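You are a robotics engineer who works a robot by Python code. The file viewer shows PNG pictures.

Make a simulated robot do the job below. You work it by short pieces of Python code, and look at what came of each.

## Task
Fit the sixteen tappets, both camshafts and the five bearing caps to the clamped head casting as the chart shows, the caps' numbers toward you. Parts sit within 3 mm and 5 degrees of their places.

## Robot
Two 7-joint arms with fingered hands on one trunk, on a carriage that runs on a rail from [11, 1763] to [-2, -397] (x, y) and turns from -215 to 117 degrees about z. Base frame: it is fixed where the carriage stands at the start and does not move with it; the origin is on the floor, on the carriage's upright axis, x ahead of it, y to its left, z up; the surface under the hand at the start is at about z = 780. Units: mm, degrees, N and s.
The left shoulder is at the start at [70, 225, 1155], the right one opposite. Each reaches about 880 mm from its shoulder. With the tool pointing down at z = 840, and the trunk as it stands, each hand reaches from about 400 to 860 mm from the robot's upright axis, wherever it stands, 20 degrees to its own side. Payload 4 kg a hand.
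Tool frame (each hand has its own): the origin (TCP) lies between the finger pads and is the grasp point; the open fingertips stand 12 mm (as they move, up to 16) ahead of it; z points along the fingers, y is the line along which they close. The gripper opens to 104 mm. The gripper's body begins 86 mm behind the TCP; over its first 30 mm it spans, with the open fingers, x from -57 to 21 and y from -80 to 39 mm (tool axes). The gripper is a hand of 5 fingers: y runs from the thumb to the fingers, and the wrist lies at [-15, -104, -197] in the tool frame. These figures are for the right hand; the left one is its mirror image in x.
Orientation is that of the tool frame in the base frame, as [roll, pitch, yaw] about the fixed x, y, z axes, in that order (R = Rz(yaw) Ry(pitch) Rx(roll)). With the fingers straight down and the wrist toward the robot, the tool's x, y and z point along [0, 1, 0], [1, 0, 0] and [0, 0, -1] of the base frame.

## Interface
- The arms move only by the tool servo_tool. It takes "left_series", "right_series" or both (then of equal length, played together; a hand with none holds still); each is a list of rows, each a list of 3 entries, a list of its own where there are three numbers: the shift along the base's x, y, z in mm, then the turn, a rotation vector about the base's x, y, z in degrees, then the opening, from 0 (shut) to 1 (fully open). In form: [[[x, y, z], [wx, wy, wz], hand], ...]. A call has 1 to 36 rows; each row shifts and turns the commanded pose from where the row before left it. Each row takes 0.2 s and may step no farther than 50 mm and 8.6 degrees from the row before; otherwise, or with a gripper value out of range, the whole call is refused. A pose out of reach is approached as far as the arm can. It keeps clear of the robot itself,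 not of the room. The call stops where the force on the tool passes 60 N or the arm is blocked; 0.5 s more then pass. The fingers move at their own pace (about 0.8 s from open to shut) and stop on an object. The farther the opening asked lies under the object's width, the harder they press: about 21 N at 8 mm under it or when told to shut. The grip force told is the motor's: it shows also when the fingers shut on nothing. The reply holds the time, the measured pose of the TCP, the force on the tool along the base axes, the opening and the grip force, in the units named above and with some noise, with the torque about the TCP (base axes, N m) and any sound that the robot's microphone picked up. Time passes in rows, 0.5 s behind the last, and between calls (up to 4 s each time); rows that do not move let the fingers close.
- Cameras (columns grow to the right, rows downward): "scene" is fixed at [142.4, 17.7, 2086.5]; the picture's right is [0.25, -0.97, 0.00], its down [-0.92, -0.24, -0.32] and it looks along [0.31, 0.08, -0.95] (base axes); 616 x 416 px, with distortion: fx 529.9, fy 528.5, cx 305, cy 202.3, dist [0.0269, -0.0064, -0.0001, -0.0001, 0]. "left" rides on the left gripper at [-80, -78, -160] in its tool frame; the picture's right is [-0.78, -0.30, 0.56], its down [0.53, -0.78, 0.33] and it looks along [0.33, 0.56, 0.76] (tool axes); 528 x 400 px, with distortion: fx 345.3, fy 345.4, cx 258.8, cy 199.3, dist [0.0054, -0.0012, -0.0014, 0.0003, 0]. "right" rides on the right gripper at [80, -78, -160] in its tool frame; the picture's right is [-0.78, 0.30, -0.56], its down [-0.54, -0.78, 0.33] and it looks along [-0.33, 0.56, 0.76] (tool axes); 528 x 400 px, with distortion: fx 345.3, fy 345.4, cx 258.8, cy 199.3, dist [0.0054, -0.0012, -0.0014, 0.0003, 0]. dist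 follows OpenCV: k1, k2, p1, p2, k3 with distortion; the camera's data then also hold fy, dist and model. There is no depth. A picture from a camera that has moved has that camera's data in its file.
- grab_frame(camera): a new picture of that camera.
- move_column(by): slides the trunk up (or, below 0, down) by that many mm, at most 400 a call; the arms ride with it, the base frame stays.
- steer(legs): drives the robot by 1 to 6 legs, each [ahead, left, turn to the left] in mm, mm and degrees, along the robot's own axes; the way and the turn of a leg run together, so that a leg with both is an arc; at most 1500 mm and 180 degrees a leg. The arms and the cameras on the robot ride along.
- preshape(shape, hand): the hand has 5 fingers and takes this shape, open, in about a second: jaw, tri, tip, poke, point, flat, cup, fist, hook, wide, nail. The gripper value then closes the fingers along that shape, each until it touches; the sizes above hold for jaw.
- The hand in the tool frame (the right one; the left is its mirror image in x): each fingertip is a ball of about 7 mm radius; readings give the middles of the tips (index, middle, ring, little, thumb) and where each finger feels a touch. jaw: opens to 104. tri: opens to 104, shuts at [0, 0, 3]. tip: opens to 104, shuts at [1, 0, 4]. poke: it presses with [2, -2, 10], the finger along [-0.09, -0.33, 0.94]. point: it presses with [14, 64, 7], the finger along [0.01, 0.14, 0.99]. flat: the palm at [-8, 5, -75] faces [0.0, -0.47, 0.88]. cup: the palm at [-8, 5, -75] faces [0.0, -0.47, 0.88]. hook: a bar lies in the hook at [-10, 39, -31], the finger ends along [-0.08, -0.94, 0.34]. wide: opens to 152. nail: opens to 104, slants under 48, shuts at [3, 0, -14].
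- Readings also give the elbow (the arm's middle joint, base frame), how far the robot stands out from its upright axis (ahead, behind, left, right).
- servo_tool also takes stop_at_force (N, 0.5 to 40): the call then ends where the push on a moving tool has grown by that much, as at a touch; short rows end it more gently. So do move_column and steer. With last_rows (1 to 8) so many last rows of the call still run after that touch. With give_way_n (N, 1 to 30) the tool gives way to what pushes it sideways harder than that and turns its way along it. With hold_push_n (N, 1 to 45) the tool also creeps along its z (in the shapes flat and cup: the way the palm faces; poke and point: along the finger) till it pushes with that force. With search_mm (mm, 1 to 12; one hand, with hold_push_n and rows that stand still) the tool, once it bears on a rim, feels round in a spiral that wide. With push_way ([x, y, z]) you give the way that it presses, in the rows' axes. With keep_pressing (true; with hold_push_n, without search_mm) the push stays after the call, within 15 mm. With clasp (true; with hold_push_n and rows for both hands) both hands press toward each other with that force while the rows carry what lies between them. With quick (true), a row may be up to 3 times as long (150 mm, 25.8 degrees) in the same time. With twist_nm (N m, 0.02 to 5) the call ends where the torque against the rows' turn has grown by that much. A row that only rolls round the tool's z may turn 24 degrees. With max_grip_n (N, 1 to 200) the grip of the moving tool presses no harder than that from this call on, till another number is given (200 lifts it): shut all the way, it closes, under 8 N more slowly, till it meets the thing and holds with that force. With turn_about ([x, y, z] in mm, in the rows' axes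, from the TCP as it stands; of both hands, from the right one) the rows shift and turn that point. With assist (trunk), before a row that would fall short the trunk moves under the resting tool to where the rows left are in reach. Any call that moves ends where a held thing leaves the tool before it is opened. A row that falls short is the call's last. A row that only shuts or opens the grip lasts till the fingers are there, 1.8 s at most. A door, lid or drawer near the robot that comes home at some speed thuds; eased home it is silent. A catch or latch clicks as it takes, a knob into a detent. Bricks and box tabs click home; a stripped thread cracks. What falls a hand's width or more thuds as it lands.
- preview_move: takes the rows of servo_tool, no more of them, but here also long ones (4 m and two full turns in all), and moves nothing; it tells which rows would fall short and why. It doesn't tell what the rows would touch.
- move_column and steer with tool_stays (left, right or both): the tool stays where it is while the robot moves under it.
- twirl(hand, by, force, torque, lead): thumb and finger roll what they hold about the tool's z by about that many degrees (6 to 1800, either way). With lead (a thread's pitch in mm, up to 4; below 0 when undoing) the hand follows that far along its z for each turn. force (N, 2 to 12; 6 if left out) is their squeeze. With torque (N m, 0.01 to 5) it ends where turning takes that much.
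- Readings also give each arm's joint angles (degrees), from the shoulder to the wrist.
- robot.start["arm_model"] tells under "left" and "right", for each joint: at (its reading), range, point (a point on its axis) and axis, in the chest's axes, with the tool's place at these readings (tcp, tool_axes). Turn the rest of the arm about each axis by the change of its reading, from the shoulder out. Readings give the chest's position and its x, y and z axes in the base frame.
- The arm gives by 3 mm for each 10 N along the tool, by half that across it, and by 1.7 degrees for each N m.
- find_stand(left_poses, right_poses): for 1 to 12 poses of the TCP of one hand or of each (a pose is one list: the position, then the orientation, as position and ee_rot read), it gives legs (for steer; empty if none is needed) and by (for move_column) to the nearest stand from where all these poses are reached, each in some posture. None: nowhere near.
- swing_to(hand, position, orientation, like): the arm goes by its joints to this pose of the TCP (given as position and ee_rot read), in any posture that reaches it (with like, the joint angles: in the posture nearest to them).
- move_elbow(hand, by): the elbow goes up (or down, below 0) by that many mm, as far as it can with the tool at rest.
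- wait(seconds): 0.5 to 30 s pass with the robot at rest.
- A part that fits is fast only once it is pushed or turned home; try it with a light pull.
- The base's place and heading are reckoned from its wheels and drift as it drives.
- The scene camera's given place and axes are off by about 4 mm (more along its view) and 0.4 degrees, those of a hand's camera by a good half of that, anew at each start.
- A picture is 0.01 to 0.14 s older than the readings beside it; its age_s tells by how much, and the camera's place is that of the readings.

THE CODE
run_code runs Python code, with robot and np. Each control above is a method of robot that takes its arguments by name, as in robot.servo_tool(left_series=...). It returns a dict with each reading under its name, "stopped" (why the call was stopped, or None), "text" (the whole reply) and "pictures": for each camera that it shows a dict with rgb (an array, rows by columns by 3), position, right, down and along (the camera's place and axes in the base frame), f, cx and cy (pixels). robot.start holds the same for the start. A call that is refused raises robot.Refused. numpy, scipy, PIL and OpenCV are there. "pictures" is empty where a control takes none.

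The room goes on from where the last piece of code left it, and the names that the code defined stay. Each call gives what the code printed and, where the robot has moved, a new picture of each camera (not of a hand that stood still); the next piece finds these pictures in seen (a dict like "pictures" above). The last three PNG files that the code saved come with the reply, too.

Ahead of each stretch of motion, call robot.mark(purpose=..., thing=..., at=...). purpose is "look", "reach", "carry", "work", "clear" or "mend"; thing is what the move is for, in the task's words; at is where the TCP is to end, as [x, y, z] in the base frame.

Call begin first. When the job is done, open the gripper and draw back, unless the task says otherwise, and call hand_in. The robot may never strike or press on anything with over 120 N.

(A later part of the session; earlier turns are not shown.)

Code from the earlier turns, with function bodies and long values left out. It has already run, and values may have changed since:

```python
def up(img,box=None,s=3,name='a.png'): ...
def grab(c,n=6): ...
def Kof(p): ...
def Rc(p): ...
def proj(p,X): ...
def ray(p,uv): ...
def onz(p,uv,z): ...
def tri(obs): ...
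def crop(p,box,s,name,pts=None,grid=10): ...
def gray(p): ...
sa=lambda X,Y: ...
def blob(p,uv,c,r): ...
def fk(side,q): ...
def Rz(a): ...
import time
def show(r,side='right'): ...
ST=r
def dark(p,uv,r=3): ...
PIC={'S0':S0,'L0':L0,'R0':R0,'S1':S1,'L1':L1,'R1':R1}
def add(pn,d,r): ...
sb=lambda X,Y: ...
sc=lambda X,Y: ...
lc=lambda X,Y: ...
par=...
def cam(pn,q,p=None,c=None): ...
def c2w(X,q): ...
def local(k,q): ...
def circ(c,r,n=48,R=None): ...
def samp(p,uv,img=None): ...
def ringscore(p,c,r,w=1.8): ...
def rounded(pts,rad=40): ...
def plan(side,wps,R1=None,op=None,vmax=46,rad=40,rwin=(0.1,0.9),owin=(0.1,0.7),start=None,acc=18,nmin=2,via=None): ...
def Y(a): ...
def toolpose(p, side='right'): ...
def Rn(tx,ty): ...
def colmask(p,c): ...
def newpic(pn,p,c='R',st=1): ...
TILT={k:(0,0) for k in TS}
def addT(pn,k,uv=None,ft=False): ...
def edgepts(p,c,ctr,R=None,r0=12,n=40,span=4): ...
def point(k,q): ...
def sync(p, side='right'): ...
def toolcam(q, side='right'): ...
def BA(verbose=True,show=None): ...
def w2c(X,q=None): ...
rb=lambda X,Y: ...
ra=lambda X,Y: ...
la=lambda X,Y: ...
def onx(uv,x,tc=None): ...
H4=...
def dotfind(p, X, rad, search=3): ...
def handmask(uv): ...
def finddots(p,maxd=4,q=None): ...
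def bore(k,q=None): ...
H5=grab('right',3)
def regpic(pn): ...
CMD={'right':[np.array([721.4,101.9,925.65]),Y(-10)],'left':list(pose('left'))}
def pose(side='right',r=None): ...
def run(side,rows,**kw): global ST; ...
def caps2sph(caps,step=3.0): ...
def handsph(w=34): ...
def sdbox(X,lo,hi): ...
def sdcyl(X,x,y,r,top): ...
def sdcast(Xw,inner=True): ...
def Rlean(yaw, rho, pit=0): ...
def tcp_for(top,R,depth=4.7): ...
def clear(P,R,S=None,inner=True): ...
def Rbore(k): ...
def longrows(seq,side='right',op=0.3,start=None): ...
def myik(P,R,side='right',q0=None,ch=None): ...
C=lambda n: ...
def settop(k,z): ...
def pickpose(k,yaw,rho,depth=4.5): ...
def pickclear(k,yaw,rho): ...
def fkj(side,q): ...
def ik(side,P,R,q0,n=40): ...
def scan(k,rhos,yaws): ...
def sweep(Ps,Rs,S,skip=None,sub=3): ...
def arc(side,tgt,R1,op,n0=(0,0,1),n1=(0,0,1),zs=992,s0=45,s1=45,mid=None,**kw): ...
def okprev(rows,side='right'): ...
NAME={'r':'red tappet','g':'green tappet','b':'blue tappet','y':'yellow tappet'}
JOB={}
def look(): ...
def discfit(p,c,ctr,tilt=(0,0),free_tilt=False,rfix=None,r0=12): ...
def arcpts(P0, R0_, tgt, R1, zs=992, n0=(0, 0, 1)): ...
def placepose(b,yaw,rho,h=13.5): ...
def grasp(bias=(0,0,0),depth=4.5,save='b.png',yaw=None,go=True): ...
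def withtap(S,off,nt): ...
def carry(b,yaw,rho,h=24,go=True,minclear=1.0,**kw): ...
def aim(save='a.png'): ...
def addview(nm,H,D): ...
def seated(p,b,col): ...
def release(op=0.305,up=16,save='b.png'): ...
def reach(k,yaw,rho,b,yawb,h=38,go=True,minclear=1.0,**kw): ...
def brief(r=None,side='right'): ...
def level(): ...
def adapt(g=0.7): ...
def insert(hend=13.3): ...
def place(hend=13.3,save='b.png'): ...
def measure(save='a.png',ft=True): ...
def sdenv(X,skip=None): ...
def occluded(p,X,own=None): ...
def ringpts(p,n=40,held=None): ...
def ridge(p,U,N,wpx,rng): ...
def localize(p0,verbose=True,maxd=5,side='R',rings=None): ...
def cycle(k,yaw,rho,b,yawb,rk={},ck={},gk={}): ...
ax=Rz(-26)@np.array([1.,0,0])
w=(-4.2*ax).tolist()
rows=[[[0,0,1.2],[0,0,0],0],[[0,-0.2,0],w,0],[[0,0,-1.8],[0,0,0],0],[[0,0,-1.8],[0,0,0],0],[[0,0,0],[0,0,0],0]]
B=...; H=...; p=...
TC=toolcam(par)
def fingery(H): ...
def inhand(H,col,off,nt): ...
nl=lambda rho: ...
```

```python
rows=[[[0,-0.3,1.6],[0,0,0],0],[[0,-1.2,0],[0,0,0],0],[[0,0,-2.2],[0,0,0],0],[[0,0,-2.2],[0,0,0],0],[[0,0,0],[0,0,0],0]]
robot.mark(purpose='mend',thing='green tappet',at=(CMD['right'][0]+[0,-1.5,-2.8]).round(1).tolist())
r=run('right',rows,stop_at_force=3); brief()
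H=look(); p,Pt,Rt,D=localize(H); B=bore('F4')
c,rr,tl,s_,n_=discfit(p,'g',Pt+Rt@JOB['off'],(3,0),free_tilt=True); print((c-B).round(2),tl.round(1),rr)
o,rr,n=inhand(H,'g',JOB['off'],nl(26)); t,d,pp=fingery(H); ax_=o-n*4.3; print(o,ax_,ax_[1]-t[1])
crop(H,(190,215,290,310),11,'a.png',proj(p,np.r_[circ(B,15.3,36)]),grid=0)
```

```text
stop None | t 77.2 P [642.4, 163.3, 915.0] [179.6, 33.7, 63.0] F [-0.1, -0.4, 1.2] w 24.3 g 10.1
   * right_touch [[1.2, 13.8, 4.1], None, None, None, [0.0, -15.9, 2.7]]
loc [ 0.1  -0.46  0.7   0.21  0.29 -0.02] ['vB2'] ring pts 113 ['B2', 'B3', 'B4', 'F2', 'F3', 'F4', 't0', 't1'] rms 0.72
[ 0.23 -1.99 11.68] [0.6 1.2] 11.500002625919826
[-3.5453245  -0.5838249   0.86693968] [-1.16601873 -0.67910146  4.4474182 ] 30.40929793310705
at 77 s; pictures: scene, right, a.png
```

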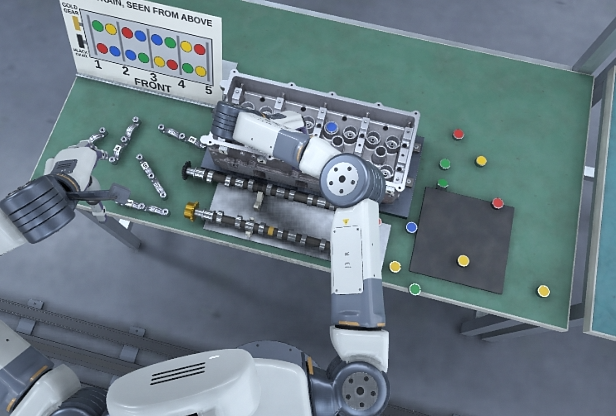

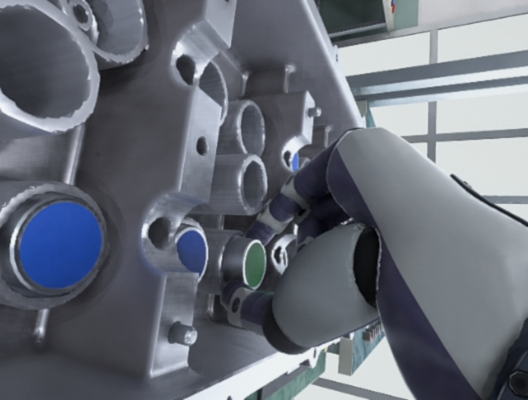

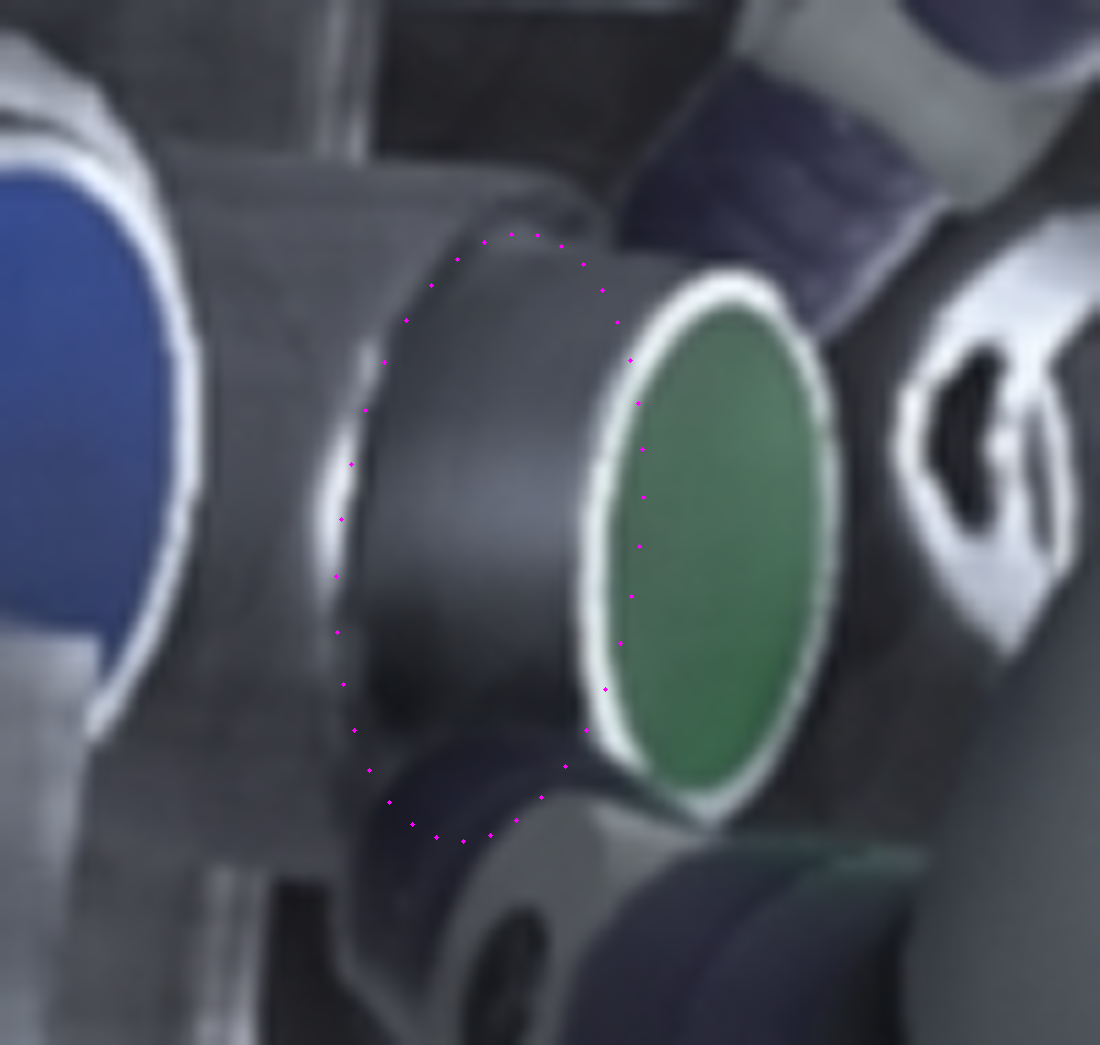

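```python
print(release())
```

```text
stop None | t 78.8 P [643.3, 163.3, 931.9] [179.6, 33.7, 63.0] F [-0.1, -0.8, -0.3] w 33.8 g 0.1
  seated? F4 top vs bore [0.17 0.02 4.3 ] tilt [ 1.5 -0.6] r 11.68 n 55
True
at 79 s; pictures: scene, right, b.png
```

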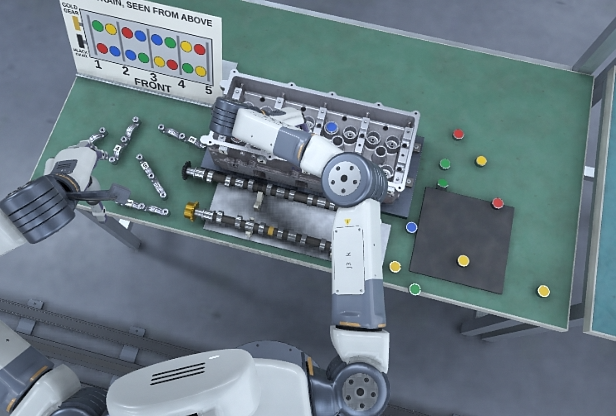

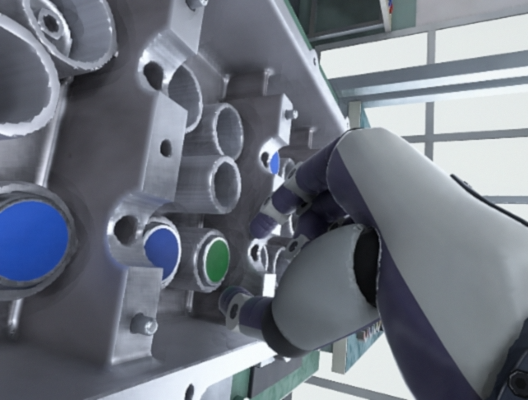

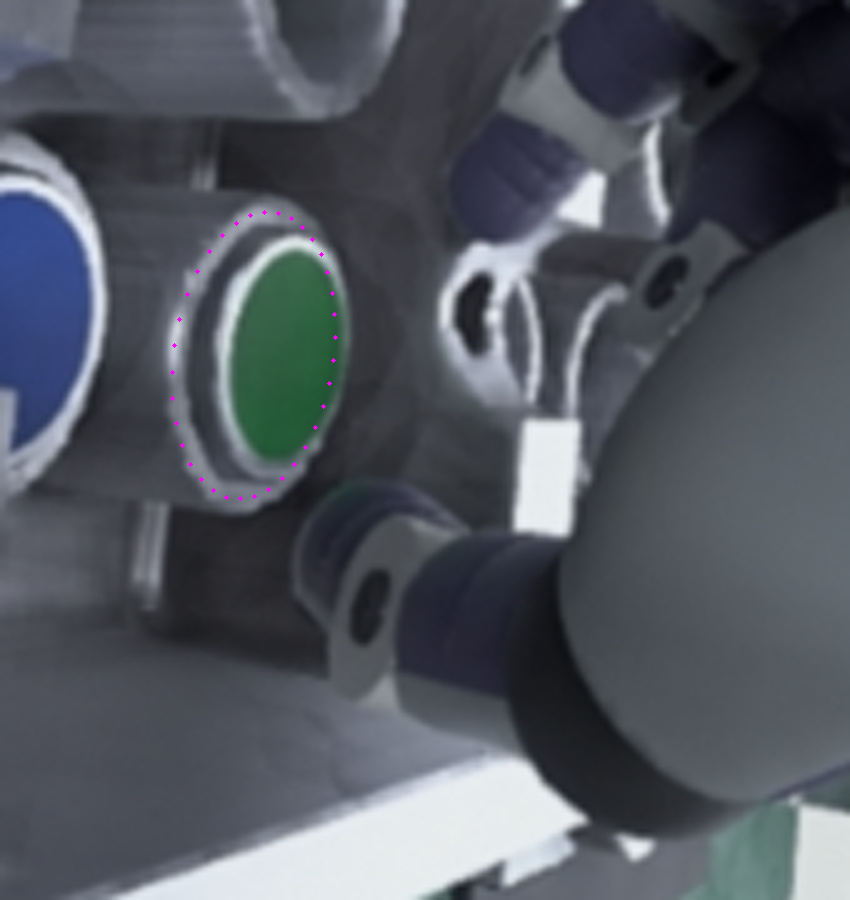

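```python
def refine_off(H,touch,verbose=True):
    k=JOB['k']; o,rr,n=inhand(H,k[0],JOB['off'],JOB['ntool']); t,_,_=fingery(H)
    u=TC['position']-o; u/=np.linalg.norm(u); ay=(o-n*4.3)[1]
    est=[(0,0.7/abs(u@n)),((ay-t[1]-29.55)/-u[1],0.85)]
    if touch: est.append(((ay-np.mean(touch)-0.35)/-u[1],max(0.65,1.2/np.sqrt(len(touch)))))
    d=np.array([e[0] for e in est]); w=np.array([1/e[1]**2 for e in est]); dl=float(np.clip((d*w).sum()/w.sum(),-2.5,2.5))
    if verbose: print('  depth est',d.round(1),'->',round(dl,2))
    return o+u*dl
def touchy(r):
    t=r.get('right_touch')
    return [(t[0][1]+t[4][1])/2] if t and t[0] and t[4] else []
def aim(save='a.png'):
    k=JOB['k']; b=JOB['b']; H=look(); p,Pt,Rt,D=localize(H); B=bore(b)
    if 'ref' not in JOB: JOB['off']=refine_off(H,touchy(ST)); JOB['ref']=1
    n=Rt@JOB['ntool']; tl0=np.degrees([-n[1],n[0]])
    c,rr,tl,s_,n_=discfit(p,k[0],Pt+Rt@JOB['off'],tl0,free_tilt=True)
    bot=c-Rn(*tl)[:,2]*16; e=np.r_[(0.7*bot+0.3*c-B)[:2],(c-B)[2]]
    print('aim',b,'err',e.round(2),'off',(Rt.T@(c-Pt)).round(2),'r',round(rr,2),'tilt',tl.round(1),'n',n_,'| actual-cmd',(Pt-CMD['right'][0]).round(1))
    JOB.update(e=e,A=H,D=D,atl=tl,an=n_)
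    if save: crop(H,(0,0,528,400),3,save,proj(p,np.r_[circ(B,16.5,36),circ(bot,14,24,Rn(*tl))]),grid=0)
    return e
def place(hend=13.0,save='b.png'):
    if np.hypot(*JOB['e'][:2])>4.5 or np.hypot(*JOB['atl'])>5 or len(JOB['D'])<3 or JOB['an']<35: print('check first'); return False
    adapt(); e,tl=insert(hend); dt=tl-JOB['atl']
    if np.hypot(*e[:2])<1.6 and e[2]<15.2 and np.hypot(*dt)<2.5: return release(save=save)
    print('not released'); crop(JOB['I'],(190,215,290,310),10,save,grid=0); return False
HIST={}
print(cycle('r2',-26,30,'F6',-26)); HIST['r2']=dict(JOB)
```

```text
reach r2 18 rows; clearance {'cast': (3.2, 0)}
stop None | t 82.8 P [669.2, -348.1, 840.8] [179.7, 29.9, 62.8] F [0.3, -0.3, -0.7] w 41.2 g 0.0
  q [98.2, 79.3, -123.5, 86.0, -136.2, 71.4, -116.0] elbow [346.7, -339.2, 1157.1]
meas r2 c [ 667.7 -347.2  804.3] vs prior [ 0.1  1.2 -0.5] r 11.77 tilt [ 0.9 -0.1] sd 0.06 60 | actual-cmd [ 0.3 -1.  -0.5]
stop None | t 85.4 P [669.6, -344.5, 803.8] [179.6, 29.8, 62.7] F [-0.6, 0.6, 0.2] w 23.6 g 10.2
   * right_touch [[-0.3, 14.6, 4.1], None, None, None, [-1.0, -13.0, 3.4]]
held True off [-4.19  1.47  1.58] r 11.7 tilt [ 1.1 -0.2] n 54 moved [ 1.9 -2.8  0.5] tips [-0.1, 19.9, 3.8] [0.2, -18.5, 3.1]
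carry F6 16 rows; clearance {'cast': (3.3, 14)}
stop None | t 89.2 P [641.4, 60.4, 928.3] [179.8, 29.6, 62.9] F [-0.5, -0.5, -0.6] w 23.6 g 10.3
   * right_touch [[-0.3, 15.6, 4.0], None, None, None, [-0.3, -12.6, 2.8]]
loc [ 0.09 -0.38  0.6   0.04  0.36  0.14] ['vB4', 'P3'] ring pts 162 ['B4', 'B5', 'B6', 'B7', 'F4', 'F5', 'F6', 't1', 't2'] rms 0.69
  depth est [ 0.   1.  -0.2] -> 0.48
aim F6 err [ 0.59  1.02 24.03] off [-3.9   1.69  1.14] r 11.65 tilt [2.3 0.8] n 58 | actual-cmd [ 0.4  0.3 -0.2]
insert: free [641.6, 57.7, 917.2] [-0.5, 0.3, 1.5] 23.5
  in: top vs bore [ 0.93 -1.56 13.19] tilt [2.2 1.1] r 11.55 dots 10
not released
False
at 90 s; pictures: scene, right, c.png, b.png
```

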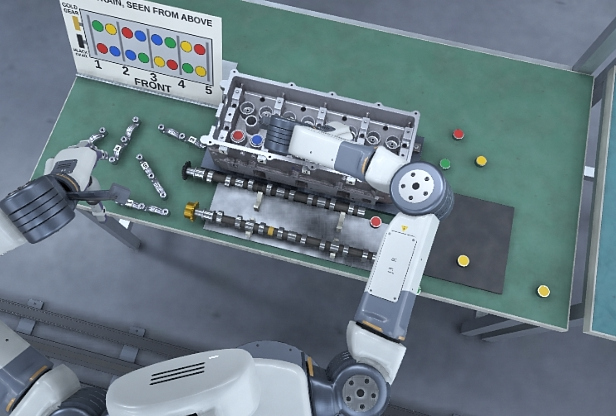

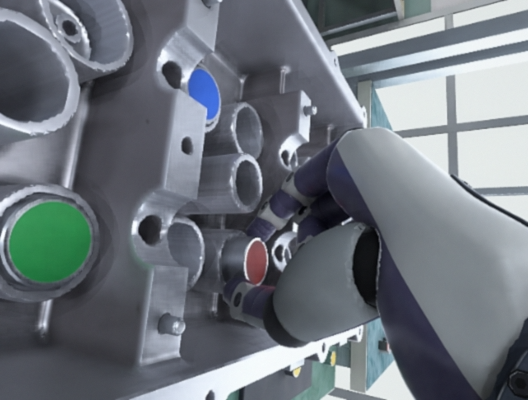

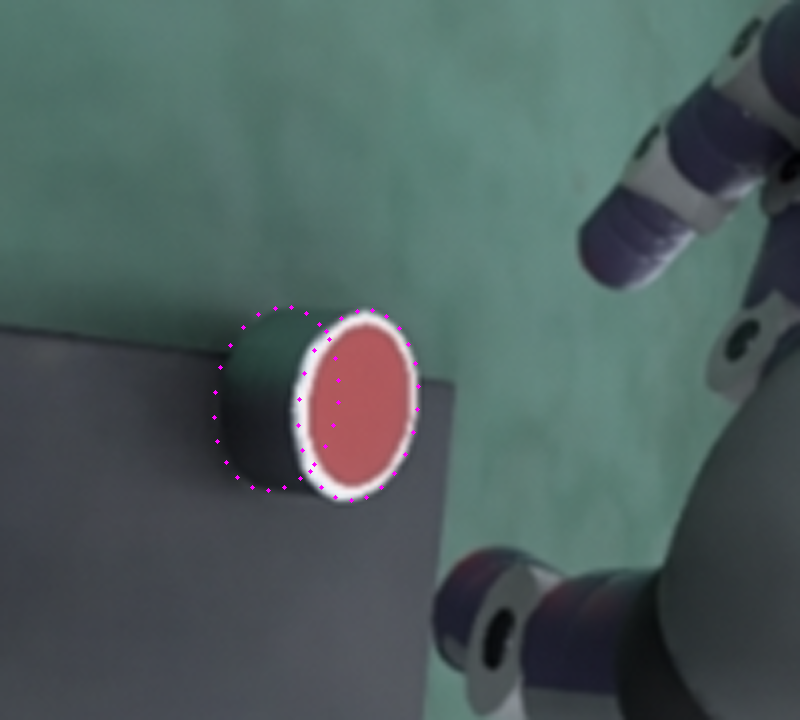

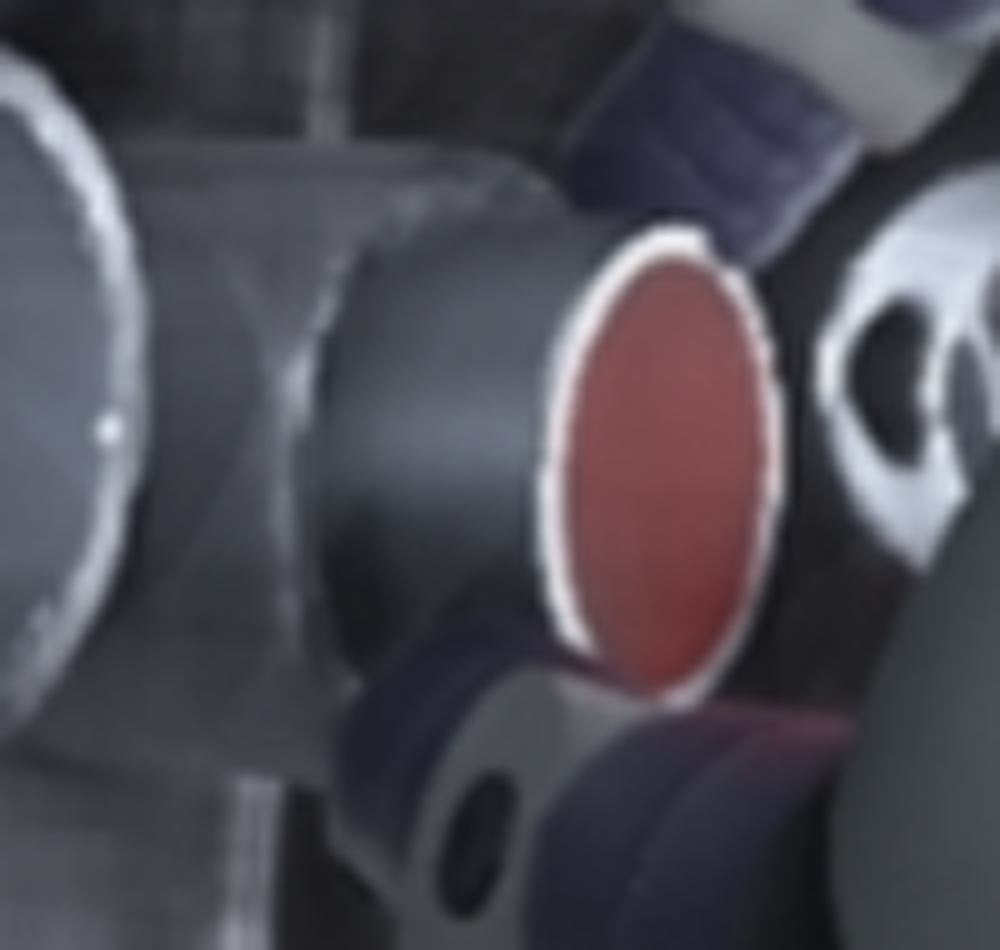

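```python
def place(hend=13.0,save='b.png'):
    if np.hypot(*JOB['e'][:2])>4.5 or np.hypot(*JOB['atl'])>5 or len(JOB['D'])<3 or JOB['an']<35: print('check first'); return False
    adapt(); e,tl=insert(hend); dt=np.hypot(*(tl-JOB['atl'])); off_=np.hypot(*e[:2])
    if (off_<2.4 and e[2]<14.2 and dt<3) or (off_<1.2 and e[2]<15 and dt<2): return release(save=save)
    print('not released'); crop(JOB['I'],(190,215,290,310),10,save,grid=0); return False
if release(save='a.png'): print(cycle('y2',-30,30,'F8',-26)); HIST['y2']=dict(JOB)
```

```text
stop None | t 91.7 P [640.2, 59.3, 932.8] [179.8, 29.4, 62.9] F [0.3, -0.8, 0.4] w 32.0 g 0.0
  seated? F6 top vs bore [-0.38 -0.18  4.3 ] tilt [ 1.2 -0.1] r 11.67 n 59
reach y2 15 rows; clearance {'cast': (2.8, 0)}
stop None | t 95.2 P [501.4, -286.7, 841.8] [179.6, 29.5, 59.0] F [0.6, 0.7, -0.4] w 41.7 g 0.1
  q [96.3, 96.3, -122.5, 124.0, -146.2, 93.1, -99.6] elbow [259.8, -383.9, 1140.9]
meas y2 c [ 499.3 -287.7  804.9] vs prior [ 0.5 -0.2  0.1] r 11.84 tilt [0.5 0.2] sd 0.06 60 | actual-cmd [ 1.  -0.8  0.9]
stop None | t 98.1 P [500.6, -285.9, 803.9] [179.6, 29.5, 59.0] F [0.4, -0.4, 0.4] w 22.0 g 10.1
   * right_touch [[0.3, 12.8, 3.8], None, None, None, [0.2, -14.3, 3.4]]
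held True off [-2.19  0.09 -0.16] r 11.69 tilt [-0.   0.4] n 49 moved [ 0.1 -0.3 -0. ] tips [0.3, 18.9, 4.5] [0.4, -19.7, 2.7]
carry F8 13 rows; clearance {'cast': (0.9, 11)}
STOP carry
False
at 98 s; pictures: scene, right, a.png, c.png
```

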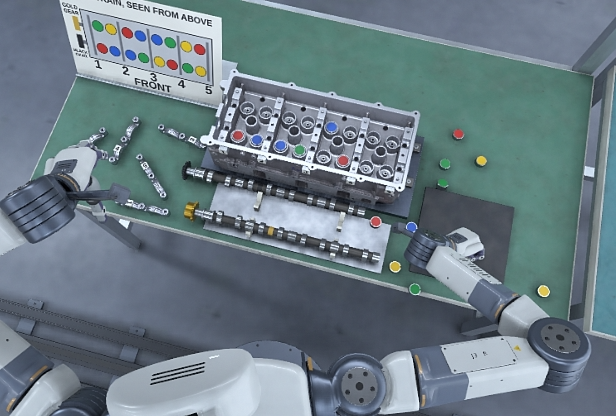

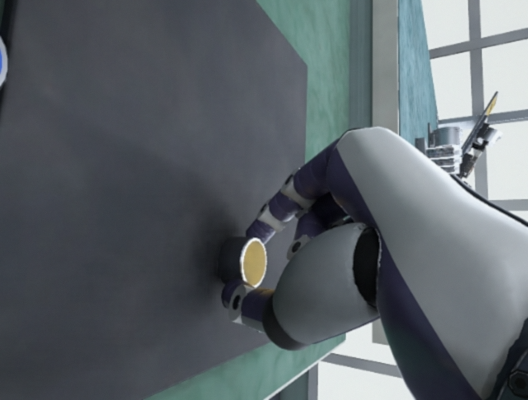

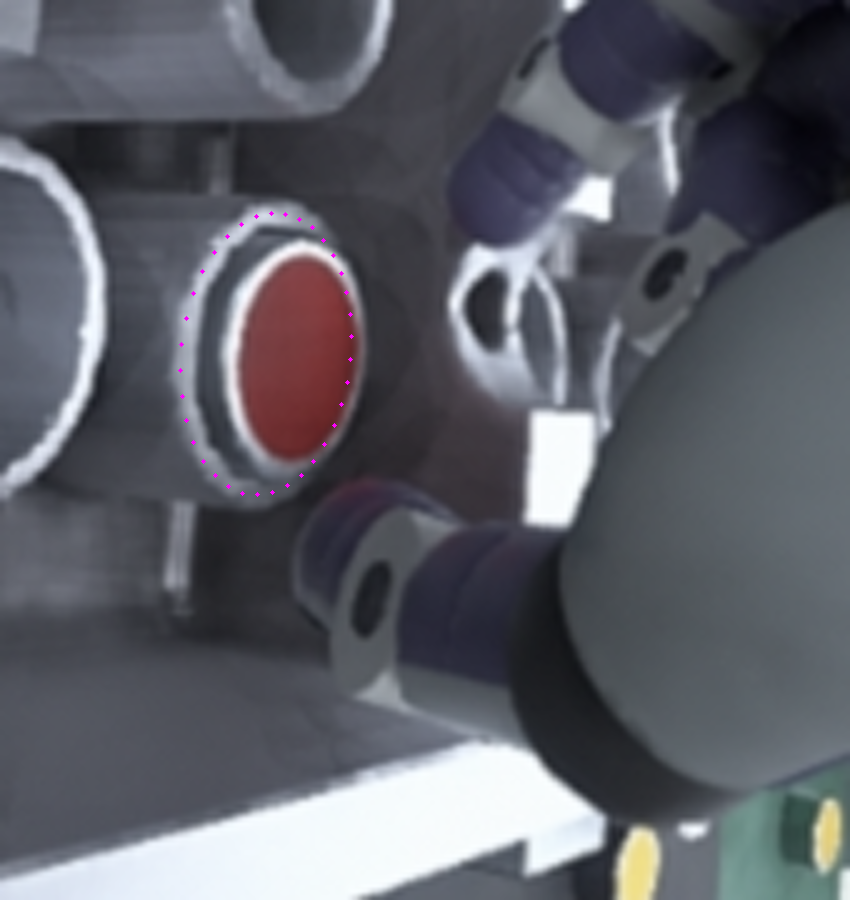

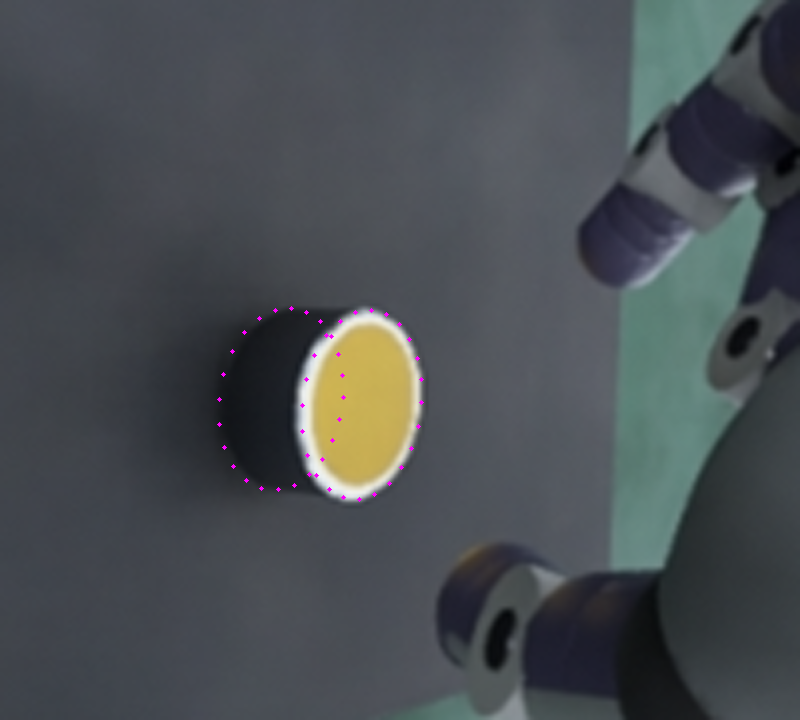

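```python
p,Pt,Rt,D=localize(HIST['r2']['Z'],False)
print('ped5 face',w2c(onz(C('L0'),[la(853,228),la(945,315),la(1035,390),la(1165,500),la(1270,585),la(1370,670)],par['cz'])).round(1).tolist())
for yaw in(-28,-26,-24,-22,-20,-18):
    R_=Rlean(yaw,30); P_=bore('F8')+[0,0,13]-R_@JOB['off']
    print(yaw,{k:v for k,v in clear(P_,R_,handsph(28)).items() if v<10},{k:v for k,v in clear(P_,R_,handsph(32)).items() if v<10})
```

```text
Traceback (most recent call last):
  File "code54", line 2, in <module>
    p,Pt,Rt,D=localize(HIST['r2']['Z'],False)
                       ~~~~~~~~~~^^^^^
KeyError: 'Z'
at 98 s; pictures: none, as the robot has not moved
```

```python
print('ped5 face',w2c(onz(C('L0'),[la(853,228),la(945,315),la(1035,390),la(1165,500),la(1270,585),la(1370,670)],par['cz'])).round(1).tolist())
for yaw in(-28,-26,-24,-22,-20,-18):
    R_=Rlean(yaw,30); P_=bore('F8')+[0,0,13]-R_@JOB['off']
    print(yaw,{k:v for k,v in clear(P_,R_,handsph(28)).items() if v<10},{k:v for k,v in clear(P_,R_,handsph(32)).items() if v<10})
```

```text
ped5 face [[73.3, -203.4, 0.0], [42.0, -202.6, 0.0], [15.3, -203.0, -0.0], [-20.6, -203.5, 0.0], [-46.6, -204.2, 0.0], [-70.5, -204.4, 0.0]]
-28 {'front': 3.5, 'ped': -0.5} {'front': 2.3, 'ped': -1.5}
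-26 {'front': 2.5, 'ped': 0.6, 'tube': 9.3} {'front': 1.2, 'ped': -0.4}
-24 {'front': 1.5, 'ped': 1.7, 'tube': 8.0} {'front': 0.1, 'ped': 0.8, 'tube': 8.8}
-22 {'front': 0.5, 'ped': 2.8, 'tube': 6.8} {'front': -0.9, 'ped': 1.9, 'tube': 7.4}
-20 {'front': -0.5, 'ped': 3.9, 'tube': 5.5} {'front': -1.8, 'ped': 3.1, 'tube': 6.1}
-18 {'front': -1.4, 'ped': 4.6, 'tube': 4.3} {'front': -2.8, 'outer': 9.8, 'ped': 4.0, 'tube': 4.8}
at 98 s; pictures: none, as the robot has not moved
```

```python
import inspect
def sdcast(Xw,inner=True):
    X=w2c(Xw); pp=par['p']; D={}
    D['front']=sdbox(X,(-88,-232,-160),(-76.2,240,11.2)); D['back']=sdbox(X,(99,-232,-160),(110,240,11.2))
    D['right']=sdbox(X,(-88,-233,-160),(110,-222,11.2)); D['left']=sdbox(X,(-88,228,-160),(110,240,11.2))
    D['outer']=np.min([sdbox(X,(-103,-225,-160),(-88,240,5)),sdbox(X,(-80,-250,-160),(100,-232,-10)),sdcyl(X,-86.7,-220,11,11.2),sdcyl(X,109.6,-220,11,11.2)],0)
    if inner:
        sad=12.8-np.hypot(np.abs(X[:,0])-31.3,X[:,2]); ds=[]
        for i in range(5):
            y=(2-i)*pp; lo,hi=(y-8.4,y+8.4) if 0<i<4 else ((204.5,222) if i==0 else (-222,-203.2))
            ds.append(np.maximum(sdbox(X,(-74.3,lo,-60),(74.3,hi,0)),sad)); ds+= [sdcyl(X,s*63,y,3.2,9) for s in(-1,1)]
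        D['ped']=np.min(ds,0)
        D['tube']=np.min([sdcyl(X,0,(1.5-i)*pp,14.6,-6) for i in range(4)],0)
    return D
if carry('F8',-26,30,h=27):
    aim('a.png'); print(place()); HIST['y2']=dict(JOB)
```

```text
carry F8 13 rows; clearance {'cast': (2.5, 11)}
stop None | t 101.2 P [642.0, -50.1, 932.2] [179.3, 29.6, 62.8] F [1.2, -0.1, -0.4] w 21.5 g 10.1
   * right_touch [[0.4, 13.2, 3.9], None, None, None, [-0.3, -13.9, 2.8]]
loc [-0.47  0.74  1.47 -0.11  0.56 -0.01] ['vB6', 'P4'] ring pts 161 ['B6', 'B7', 'B8', 'F6', 'F7', 'F8', 't2', 't3'] rms 0.68
  depth est [ 0.  -0.2 -0.2] -> -0.17
aim F8 err [ 0.53  0.71 28.92] off [-2.19  0.02 -0.06] r 11.63 tilt [-0.1  0.5] n 51 | actual-cmd [0.7 0.7 2. ]
  resync [-0.4 -0.7  2.5]
insert: stopped in row 5 (right  [640.3, -51.4, 919.2] [0.1, 0.3, -0.7] 21.2
  in: top vs bore [-0.53  1.25 16.3 ] tilt [ 1.7 -0.2] r 11.66 dots 11
not released
False
at 103 s; pictures: scene, right, a.png, b.png
```

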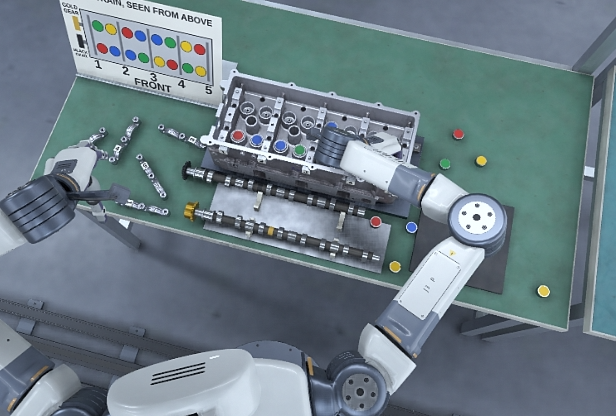

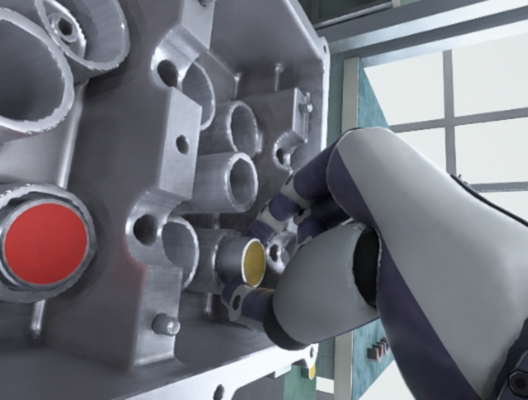

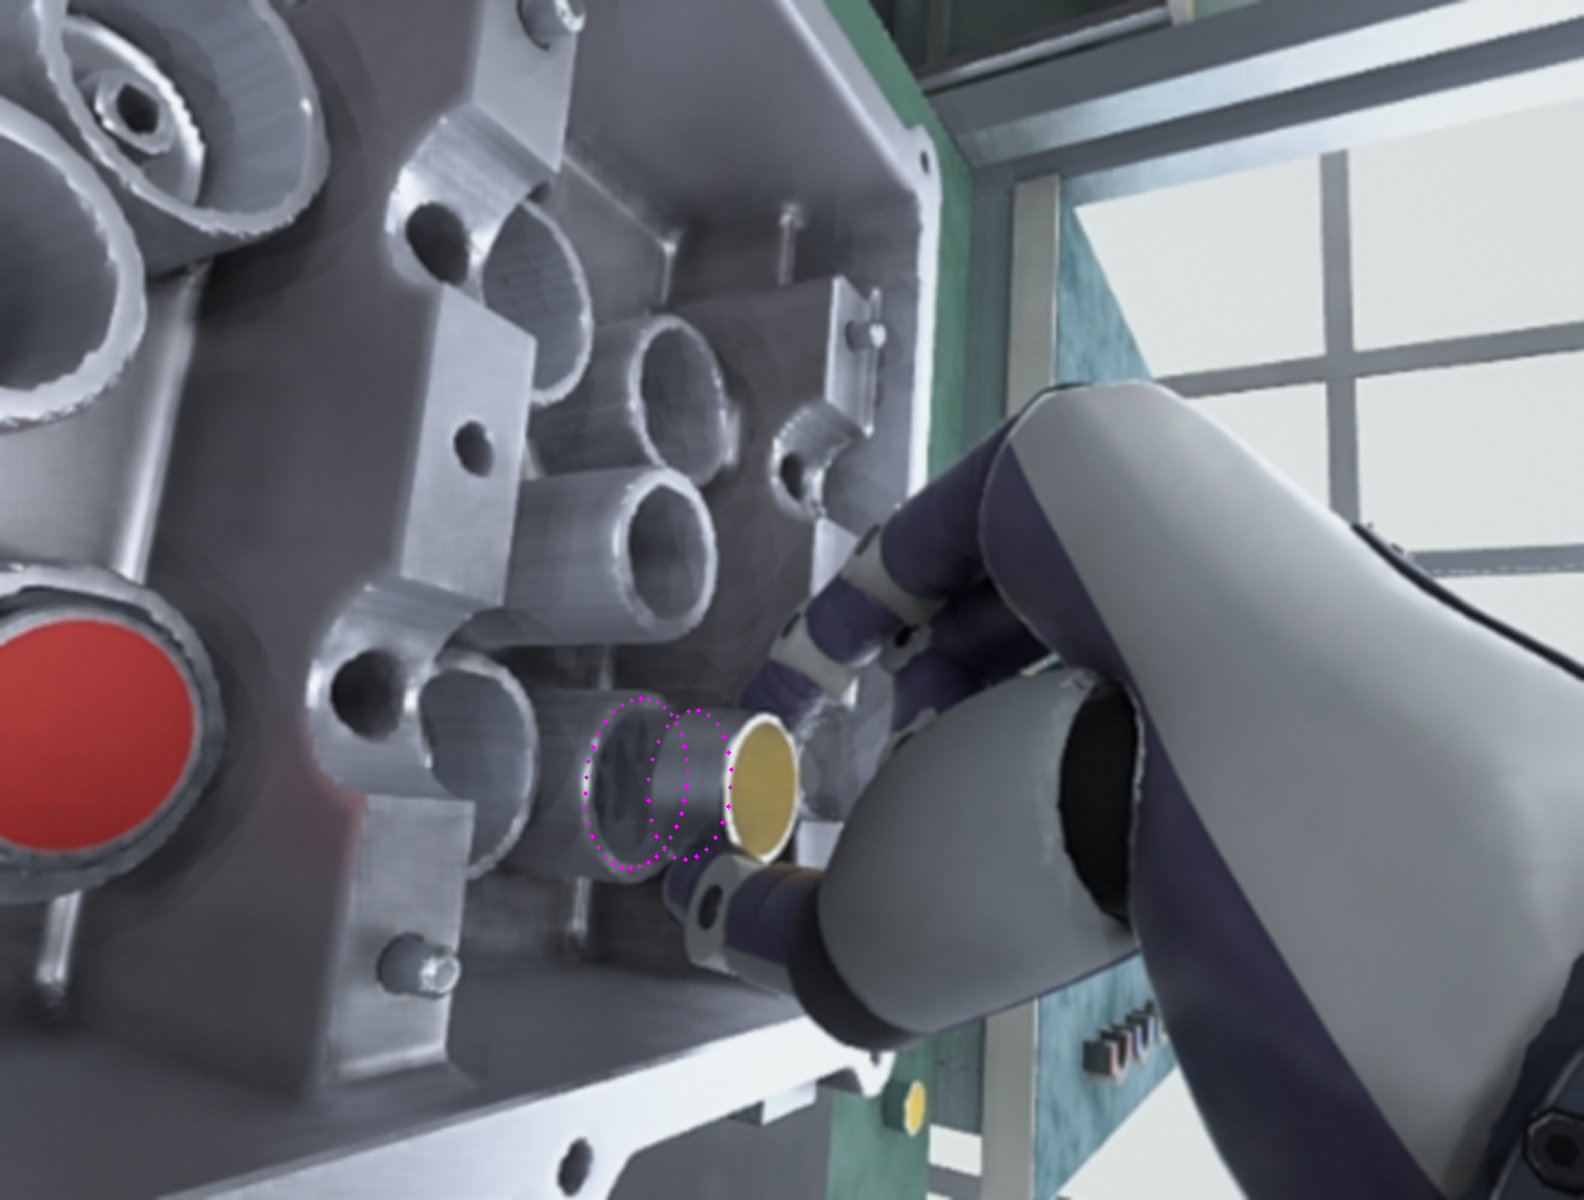

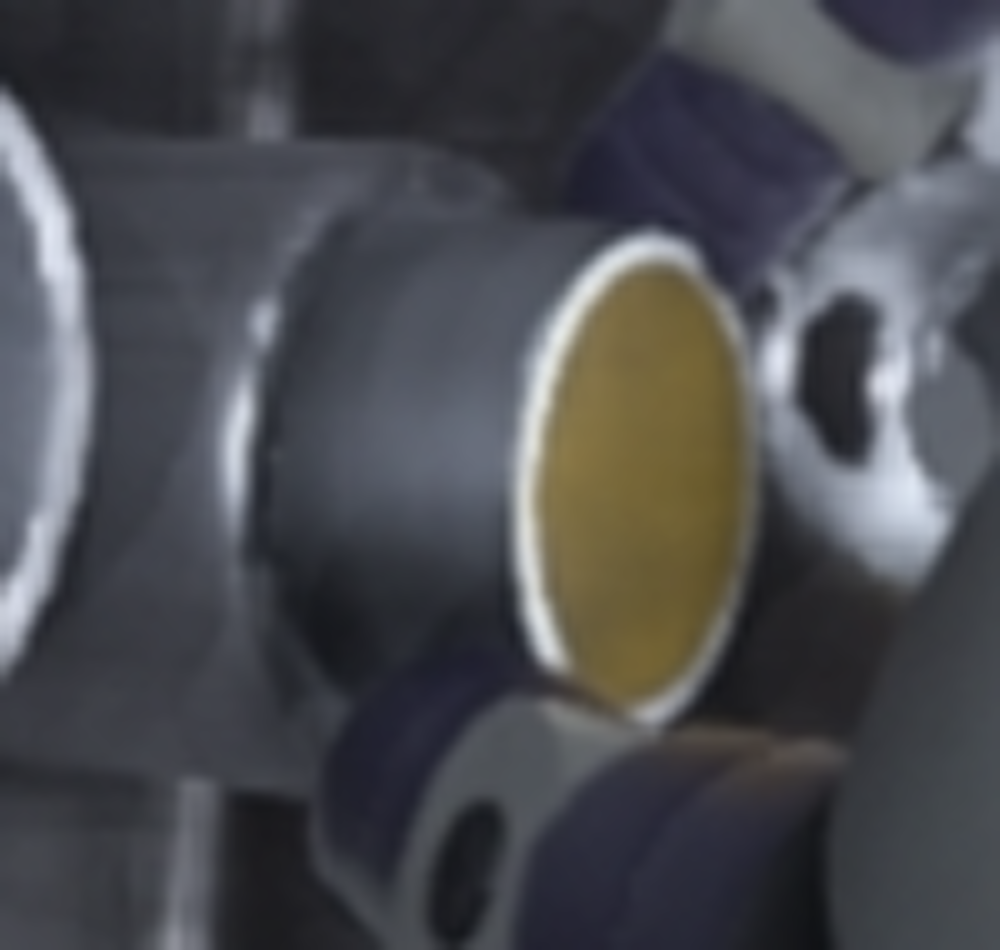

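```python
def nudge(dxy,hend=13.0,save='b.png'):
    e=JOB['ie']; dz=-(e[2]+0.8-hend)
    rows=[[[dxy[0]*.4,dxy[1]*.4,0.8],[0,0,0],0],[[dxy[0]*.6,dxy[1]*.6,0],[0,0,0],0],[[0,0,dz/2],[0,0,0],0],[[0,0,dz/2],[0,0,0],0],[[0,0,0],[0,0,0],0]]
    k=JOB['k']; robot.mark(purpose='carry',thing=NAME[k[0]],at=(CMD['right'][0]+[dxy[0],dxy[1],dz+.8]).round(1).tolist())
    r=run('right',rows,stop_at_force=3); print('nudge:',(r['stopped'] or 'free')[:24],r['right_contact_force'])
    H=look(); p,Pt,Rt,D=localize(H,False); B=bore(JOB['b'])
    c,rr,tl,s_,n_=discfit(p,k[0],Pt+Rt@JOB['off'],JOB['atl'],free_tilt=True); e=c-B
    print('  in: top vs bore',e.round(2),'tilt',tl.round(1)); JOB.update(I=H,ie=e,itl=tl)
    if np.hypot(*e[:2])<2.4 and e[2]<14.4 and np.hypot(*(tl-JOB['atl']))<3: return release(save=save)
    crop(H,(190,215,290,310),10,save,grid=0); return False
print(nudge((0.5,-1.5))); HIST['y2']=dict(JOB)
```

```text
nudge: free [-1.6, 3.4, 1.5]
  in: top vs bore [-0.49  0.44 14.39] tilt [ 2.4 -0.1]
stop None | t 105.6 P [641.6, -51.1, 932.9] [179.5, 29.4, 63.1] F [-0.3, 3.1, 0.3] w 30.4 g 0.1
   * right_touch [[-5.3, 26.0, 10.1], None, None, None, None]
  seated? F8 top vs bore [-0.69  0.29  4.3 ] tilt [0.7 0.5] r 11.91 n 59
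True
at 106 s; pictures: scene, right, b.png
```

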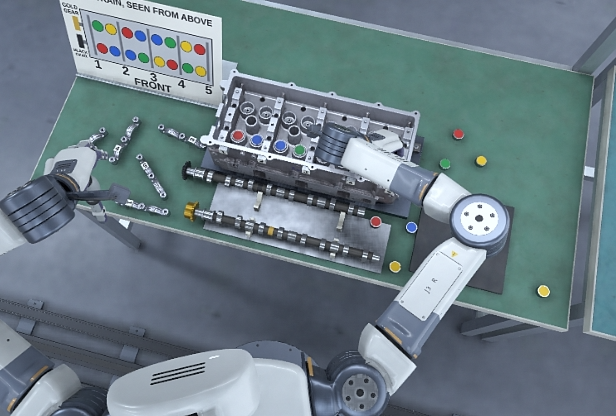

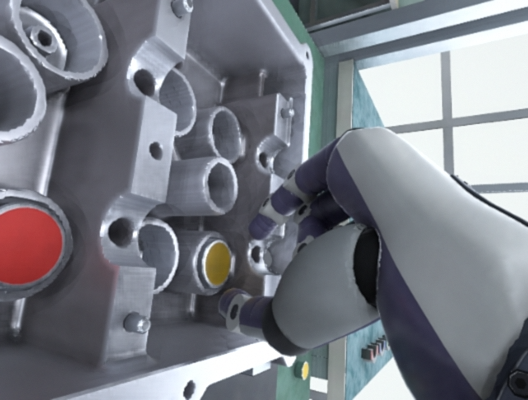

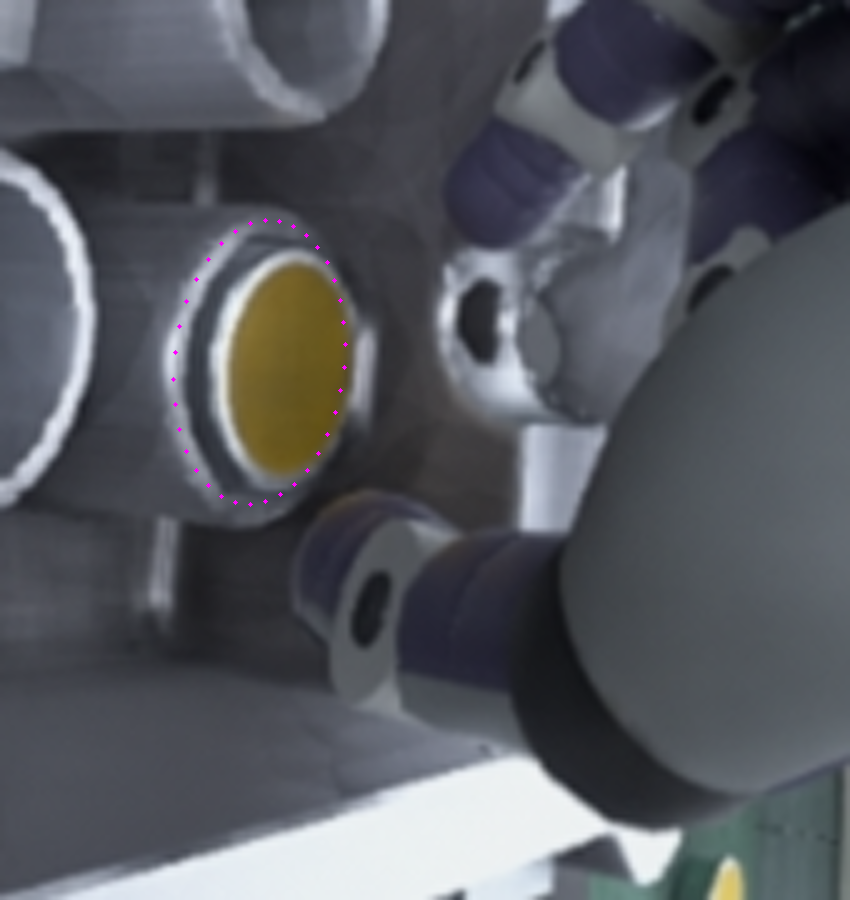

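```python
def options(k,rho,b,yawb,yaws,**kw):
    for yaw in yaws:
        c=pickclear(k,yaw,rho); print('yaw',yaw,{a:round(v,1) for a,v in c.items() if v<10},end=' ')
        P_,R_,n=pickpose(k,yaw,rho); tgt=P_+n*38
        rows,Ps,Rs=arc('right',tgt,R_,0.41,n1=n,s1=25,s0=32,**kw); Pb,Rb=placepose(b,yawb,rho)
        t=robot.preview_move(right_series=rows+longrows([(P_-[0,0,3],R_)]+arcpts(P_,R_,Pb,Rb),start=(tgt,R_)))['text']
        print(len(rows),t.split('right fingertips')[0][:330].strip())
options('y3',-30,'F5',26,(-10,0,10,20,30))
options('g4',-30,'F7',26,(-10,0,10,20,30))
```

```text
yaw -10 {'table': 4.1} 11 right hand would fall short: row 6, 7, 8, 9, 10, 11, 12, 13 (row 6: joint 4 at its end (1 is at the shoulder); short by 11.0 mm and 2.0 degrees; another posture of the arm reaches the last pose; with assist the robot looks for a place from which the rows are in reach)
yaw 0 {'table': 4.1} 12 right hand would fall short: row 7, 8, 9 (row 7: joint 4 at its end (1 is at the shoulder); short by 18.0 mm and 3.0 degrees; another posture of the arm reaches the last pose; with assist the robot looks for a place from which the rows are in reach)
yaw 10 {'table': 4.1} 12 every row is in reach
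yaw 20 {'table': 4.1} 13 every row is in reach
yaw 30 {'mat': 9.8, 'table': 4.1} 14 right hand would fall short: row 12, 13, 14, 15, 16, 17 (row 12: joint 7 at its end (1 is at the shoulder); short by 32.0 mm and 8.0 degrees; another posture of the arm reaches the last pose; with assist the robot looks for a place from which the rows are in reach)
yaw -10 {'mat': 2.9, 'table': 4.4} 13 right hand would fall short: row 7, 8, 9, 10, 11, 12, 13, 14, 15 (row 7: joint 4 at its end (1 is at the shoulder); short by 19.0 mm and 3.0 degrees; another posture of the arm reaches the last pose; with assist the robot looks for a place from which the rows are in reach)
yaw 0 {'mat': 2.4, 'table': 4.4} 13 right hand would fall short: row 8, 9, 10 (row 8: joint 4 at its end (1 is at the shoulder); short by 44.0 mm and 7.0 degrees; another posture of the arm reaches the last pose; with assist the robot looks for a place from which the rows are in reach)
yaw 10 {'mat': 2.5, 'table': 4.4} 13 right hand would fall short: row 11, 12, 13, 14, 15, 16 (row 11: joint 2, 7 at its end (1 is at the shoulder); short by 11.0 mm and 2.0 degrees; another posture of the arm reaches the last pose; with assist the robot looks for a place from which the rows are in reach)
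yaw 20 {'mat': 3.1, 'table': 4.4} 13 right hand would fall short: row 11, 12, 13, 14, 15, 16 (row 11: joint 2, 7 at its end (1 is at the shoulder); short by 43.0 mm and 8.0 degrees; another posture of the arm reaches the last pose; with assist the robot looks for a place from which the rows are in reach)
yaw 30 {'mat': 4.2, 'table': 4.4} 14 right hand would fall short: row 11, 12, 13, 14, 15, 16, 17 (row 11: joint 7 at its end (1 is at the shoulder); short by 33.0 mm and 7.0 degrees; another posture of the arm reaches the last pose; with assist the robot looks for a place from which the rows are in reach)
at 106 s; pictures: scene
```

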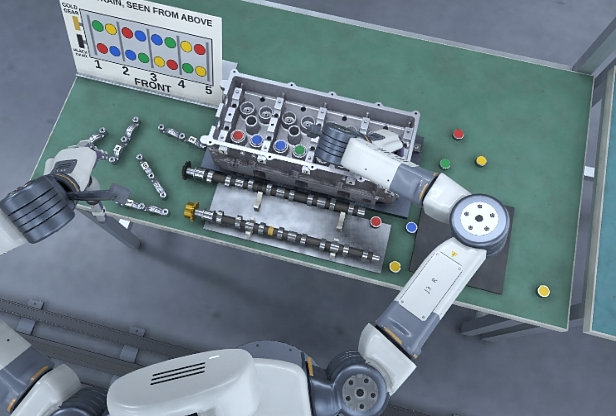

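```python
def arcw(Pin,nin,Pout,nout,f,lift,zs=990):
    # waypoints from the casting end (Pin) to the table end (Pout)
    a=Pin+np.array(nin)*(zs-Pin[2]); b=Pout+np.array(nout)*lift
    m=np.r_[a[:2]+(b[:2]-a[:2])*f,zs]
    return [Pin,a,m,b,Pout]
def transit(tgt,R1,op,n0,n1,S,skip,outward,s0,s1,lift0,more=None,want=14,quiet=False):
    P0,R0_=pose(); best=None
    cands=[(f,l) for l in(lift0,lift0+40,lift0+80) for f in(.3,.45,.6,.75,.9)]+[(1.0,None)]
    out=[]
    for f,l in cands:
        Pin,nin,Pout,nout=(P0,n0,tgt,n1) if outward else (tgt,n1,P0,n0)
        w=arcw(Pin,nin,Pout,nout,f,l if l else min(50,990-Pout[2]))
        if not outward: w=w[::-1]
        L=np.linalg.norm(np.diff(rounded(w,45),axis=0),axis=1).sum(); out.append((L,w,f,l))
    out.sort(key=lambda t:t[0])
    for L,w,f,l in out:
        rows,Ps,Rs=plan('right',w[1:],R1,op,rwin=(s0/L,1-s1/L),owin=(s0/L,.8),rad=45)
        far=[i for i in range(len(Ps)) if np.linalg.norm((Ps[i]-Ps[0])[:2])>12 and np.linalg.norm((Ps[i]-Ps[-1])[:2])>12]
        wm=sweep(Ps[far[0]:far[-1]+1],Rs[far[0]:far[-1]+1],S,skip,2)
        if min([v[0] for v in wm.values()]+[99])<want: continue
        t=robot.preview_move(right_series=rows+(more or []))['text']
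        if t.startswith('every'): return rows,Ps,Rs,(f,l)
        best=t
    if not quiet: print('no transit',best and best[:400])
    return None
def reach(k,yaw,rho,b,yawb,h=38,go=True,minclear=0.5,n0=(0,0,1),chk=True):
    P_,R_,n=pickpose(k,yaw,rho); tgt=P_+n*h; S=handsph(36)
    Pb,Rb=placepose(b,yawb,rho)
    seq=[(P_-[0,0,3],R_),(P_+[0,0,40],R_)]
    T_=transit(tgt,R_,0.41,n0,n,S,k,True,32,15,15,longrows(seq,start=(tgt,R_)))
    if not T_: return False
    rows,Ps,Rs,fl=T_; w=sweep(Ps[1:],Rs[1:],handsph(33),k); print('reach',k,len(rows),'rows',fl,'clearance',w)
    if not go or min([v[0] for v in w.values()]+[99])<minclear: return False
    JOB.clear(); JOB.update(k=k,yaw=yaw,rho=rho,b=b,yawb=yawb)
    robot.mark(purpose='reach',thing=NAME[k[0]],at=P_.round(1).tolist())
    r=run('right',rows); brief(); print('  q',r['right_joint angles'],'elbow',r['right_elbow'])
    return not r['stopped'] and np.linalg.norm(pose()[0]-tgt)<3
def carry(b,yaw,rho,h=25,go=True,minclear=1.0,n0=None):
    k=JOB['k']; R_=Rlean(yaw,rho); n0=Rn(*TILT[k])[:,2] if n0 is None else n0
    tgt=bore(b)+[0,0,h]-R_@JOB['off']; S=withtap(handsph(28),JOB['off'],JOB['ntool'])
    T_=transit(tgt,R_,0.0,n0,(0,0,1),S,k,False,35,42,55,[[[0,0,-13],[0,0,0],0]])
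    if not T_: return False
    rows,Ps,Rs,fl=T_; w=sweep(Ps[1:],Rs[1:],S,k); print('carry',b,len(rows),'rows',fl,'clearance',w)
    if not go or min([v[0] for v in w.values()]+[99])<minclear: return False
    JOB.update(b=b)
    robot.mark(purpose='carry',thing=NAME[k[0]],at=(tgt-[0,0,h-13.5]).round(1).tolist())
    r=run('right',rows); brief(); return not r['stopped'] and 20<r['right_grip_width']<29 and np.linalg.norm(pose()[0]-tgt)<3
t0=time.time()
print(cycle('y3',14,-30,'F5',26,rk=dict(n0=(0,0.07,1)))); HIST['y3']=dict(JOB); print(time.time()-t0)
```

```text
no transit right hand would fall short: row 13 (row 13: joint 7 at its end (1 is at the shoulder); short by 20.0 mm and 0.0 degrees; another posture of the arm reaches the last pose; with assist the robot looks for a place from which the rows are in reach)
right fingertips at the last pose, as now bent (base frame): [[467.0, -125.0, 830.0], [453.0, -169.0, 881.0], [455.0, -187.0, 878.0], [457.0, -199.0, 877.
STOP reach
False
4.75939416885376
at 106 s; pictures: scene
```

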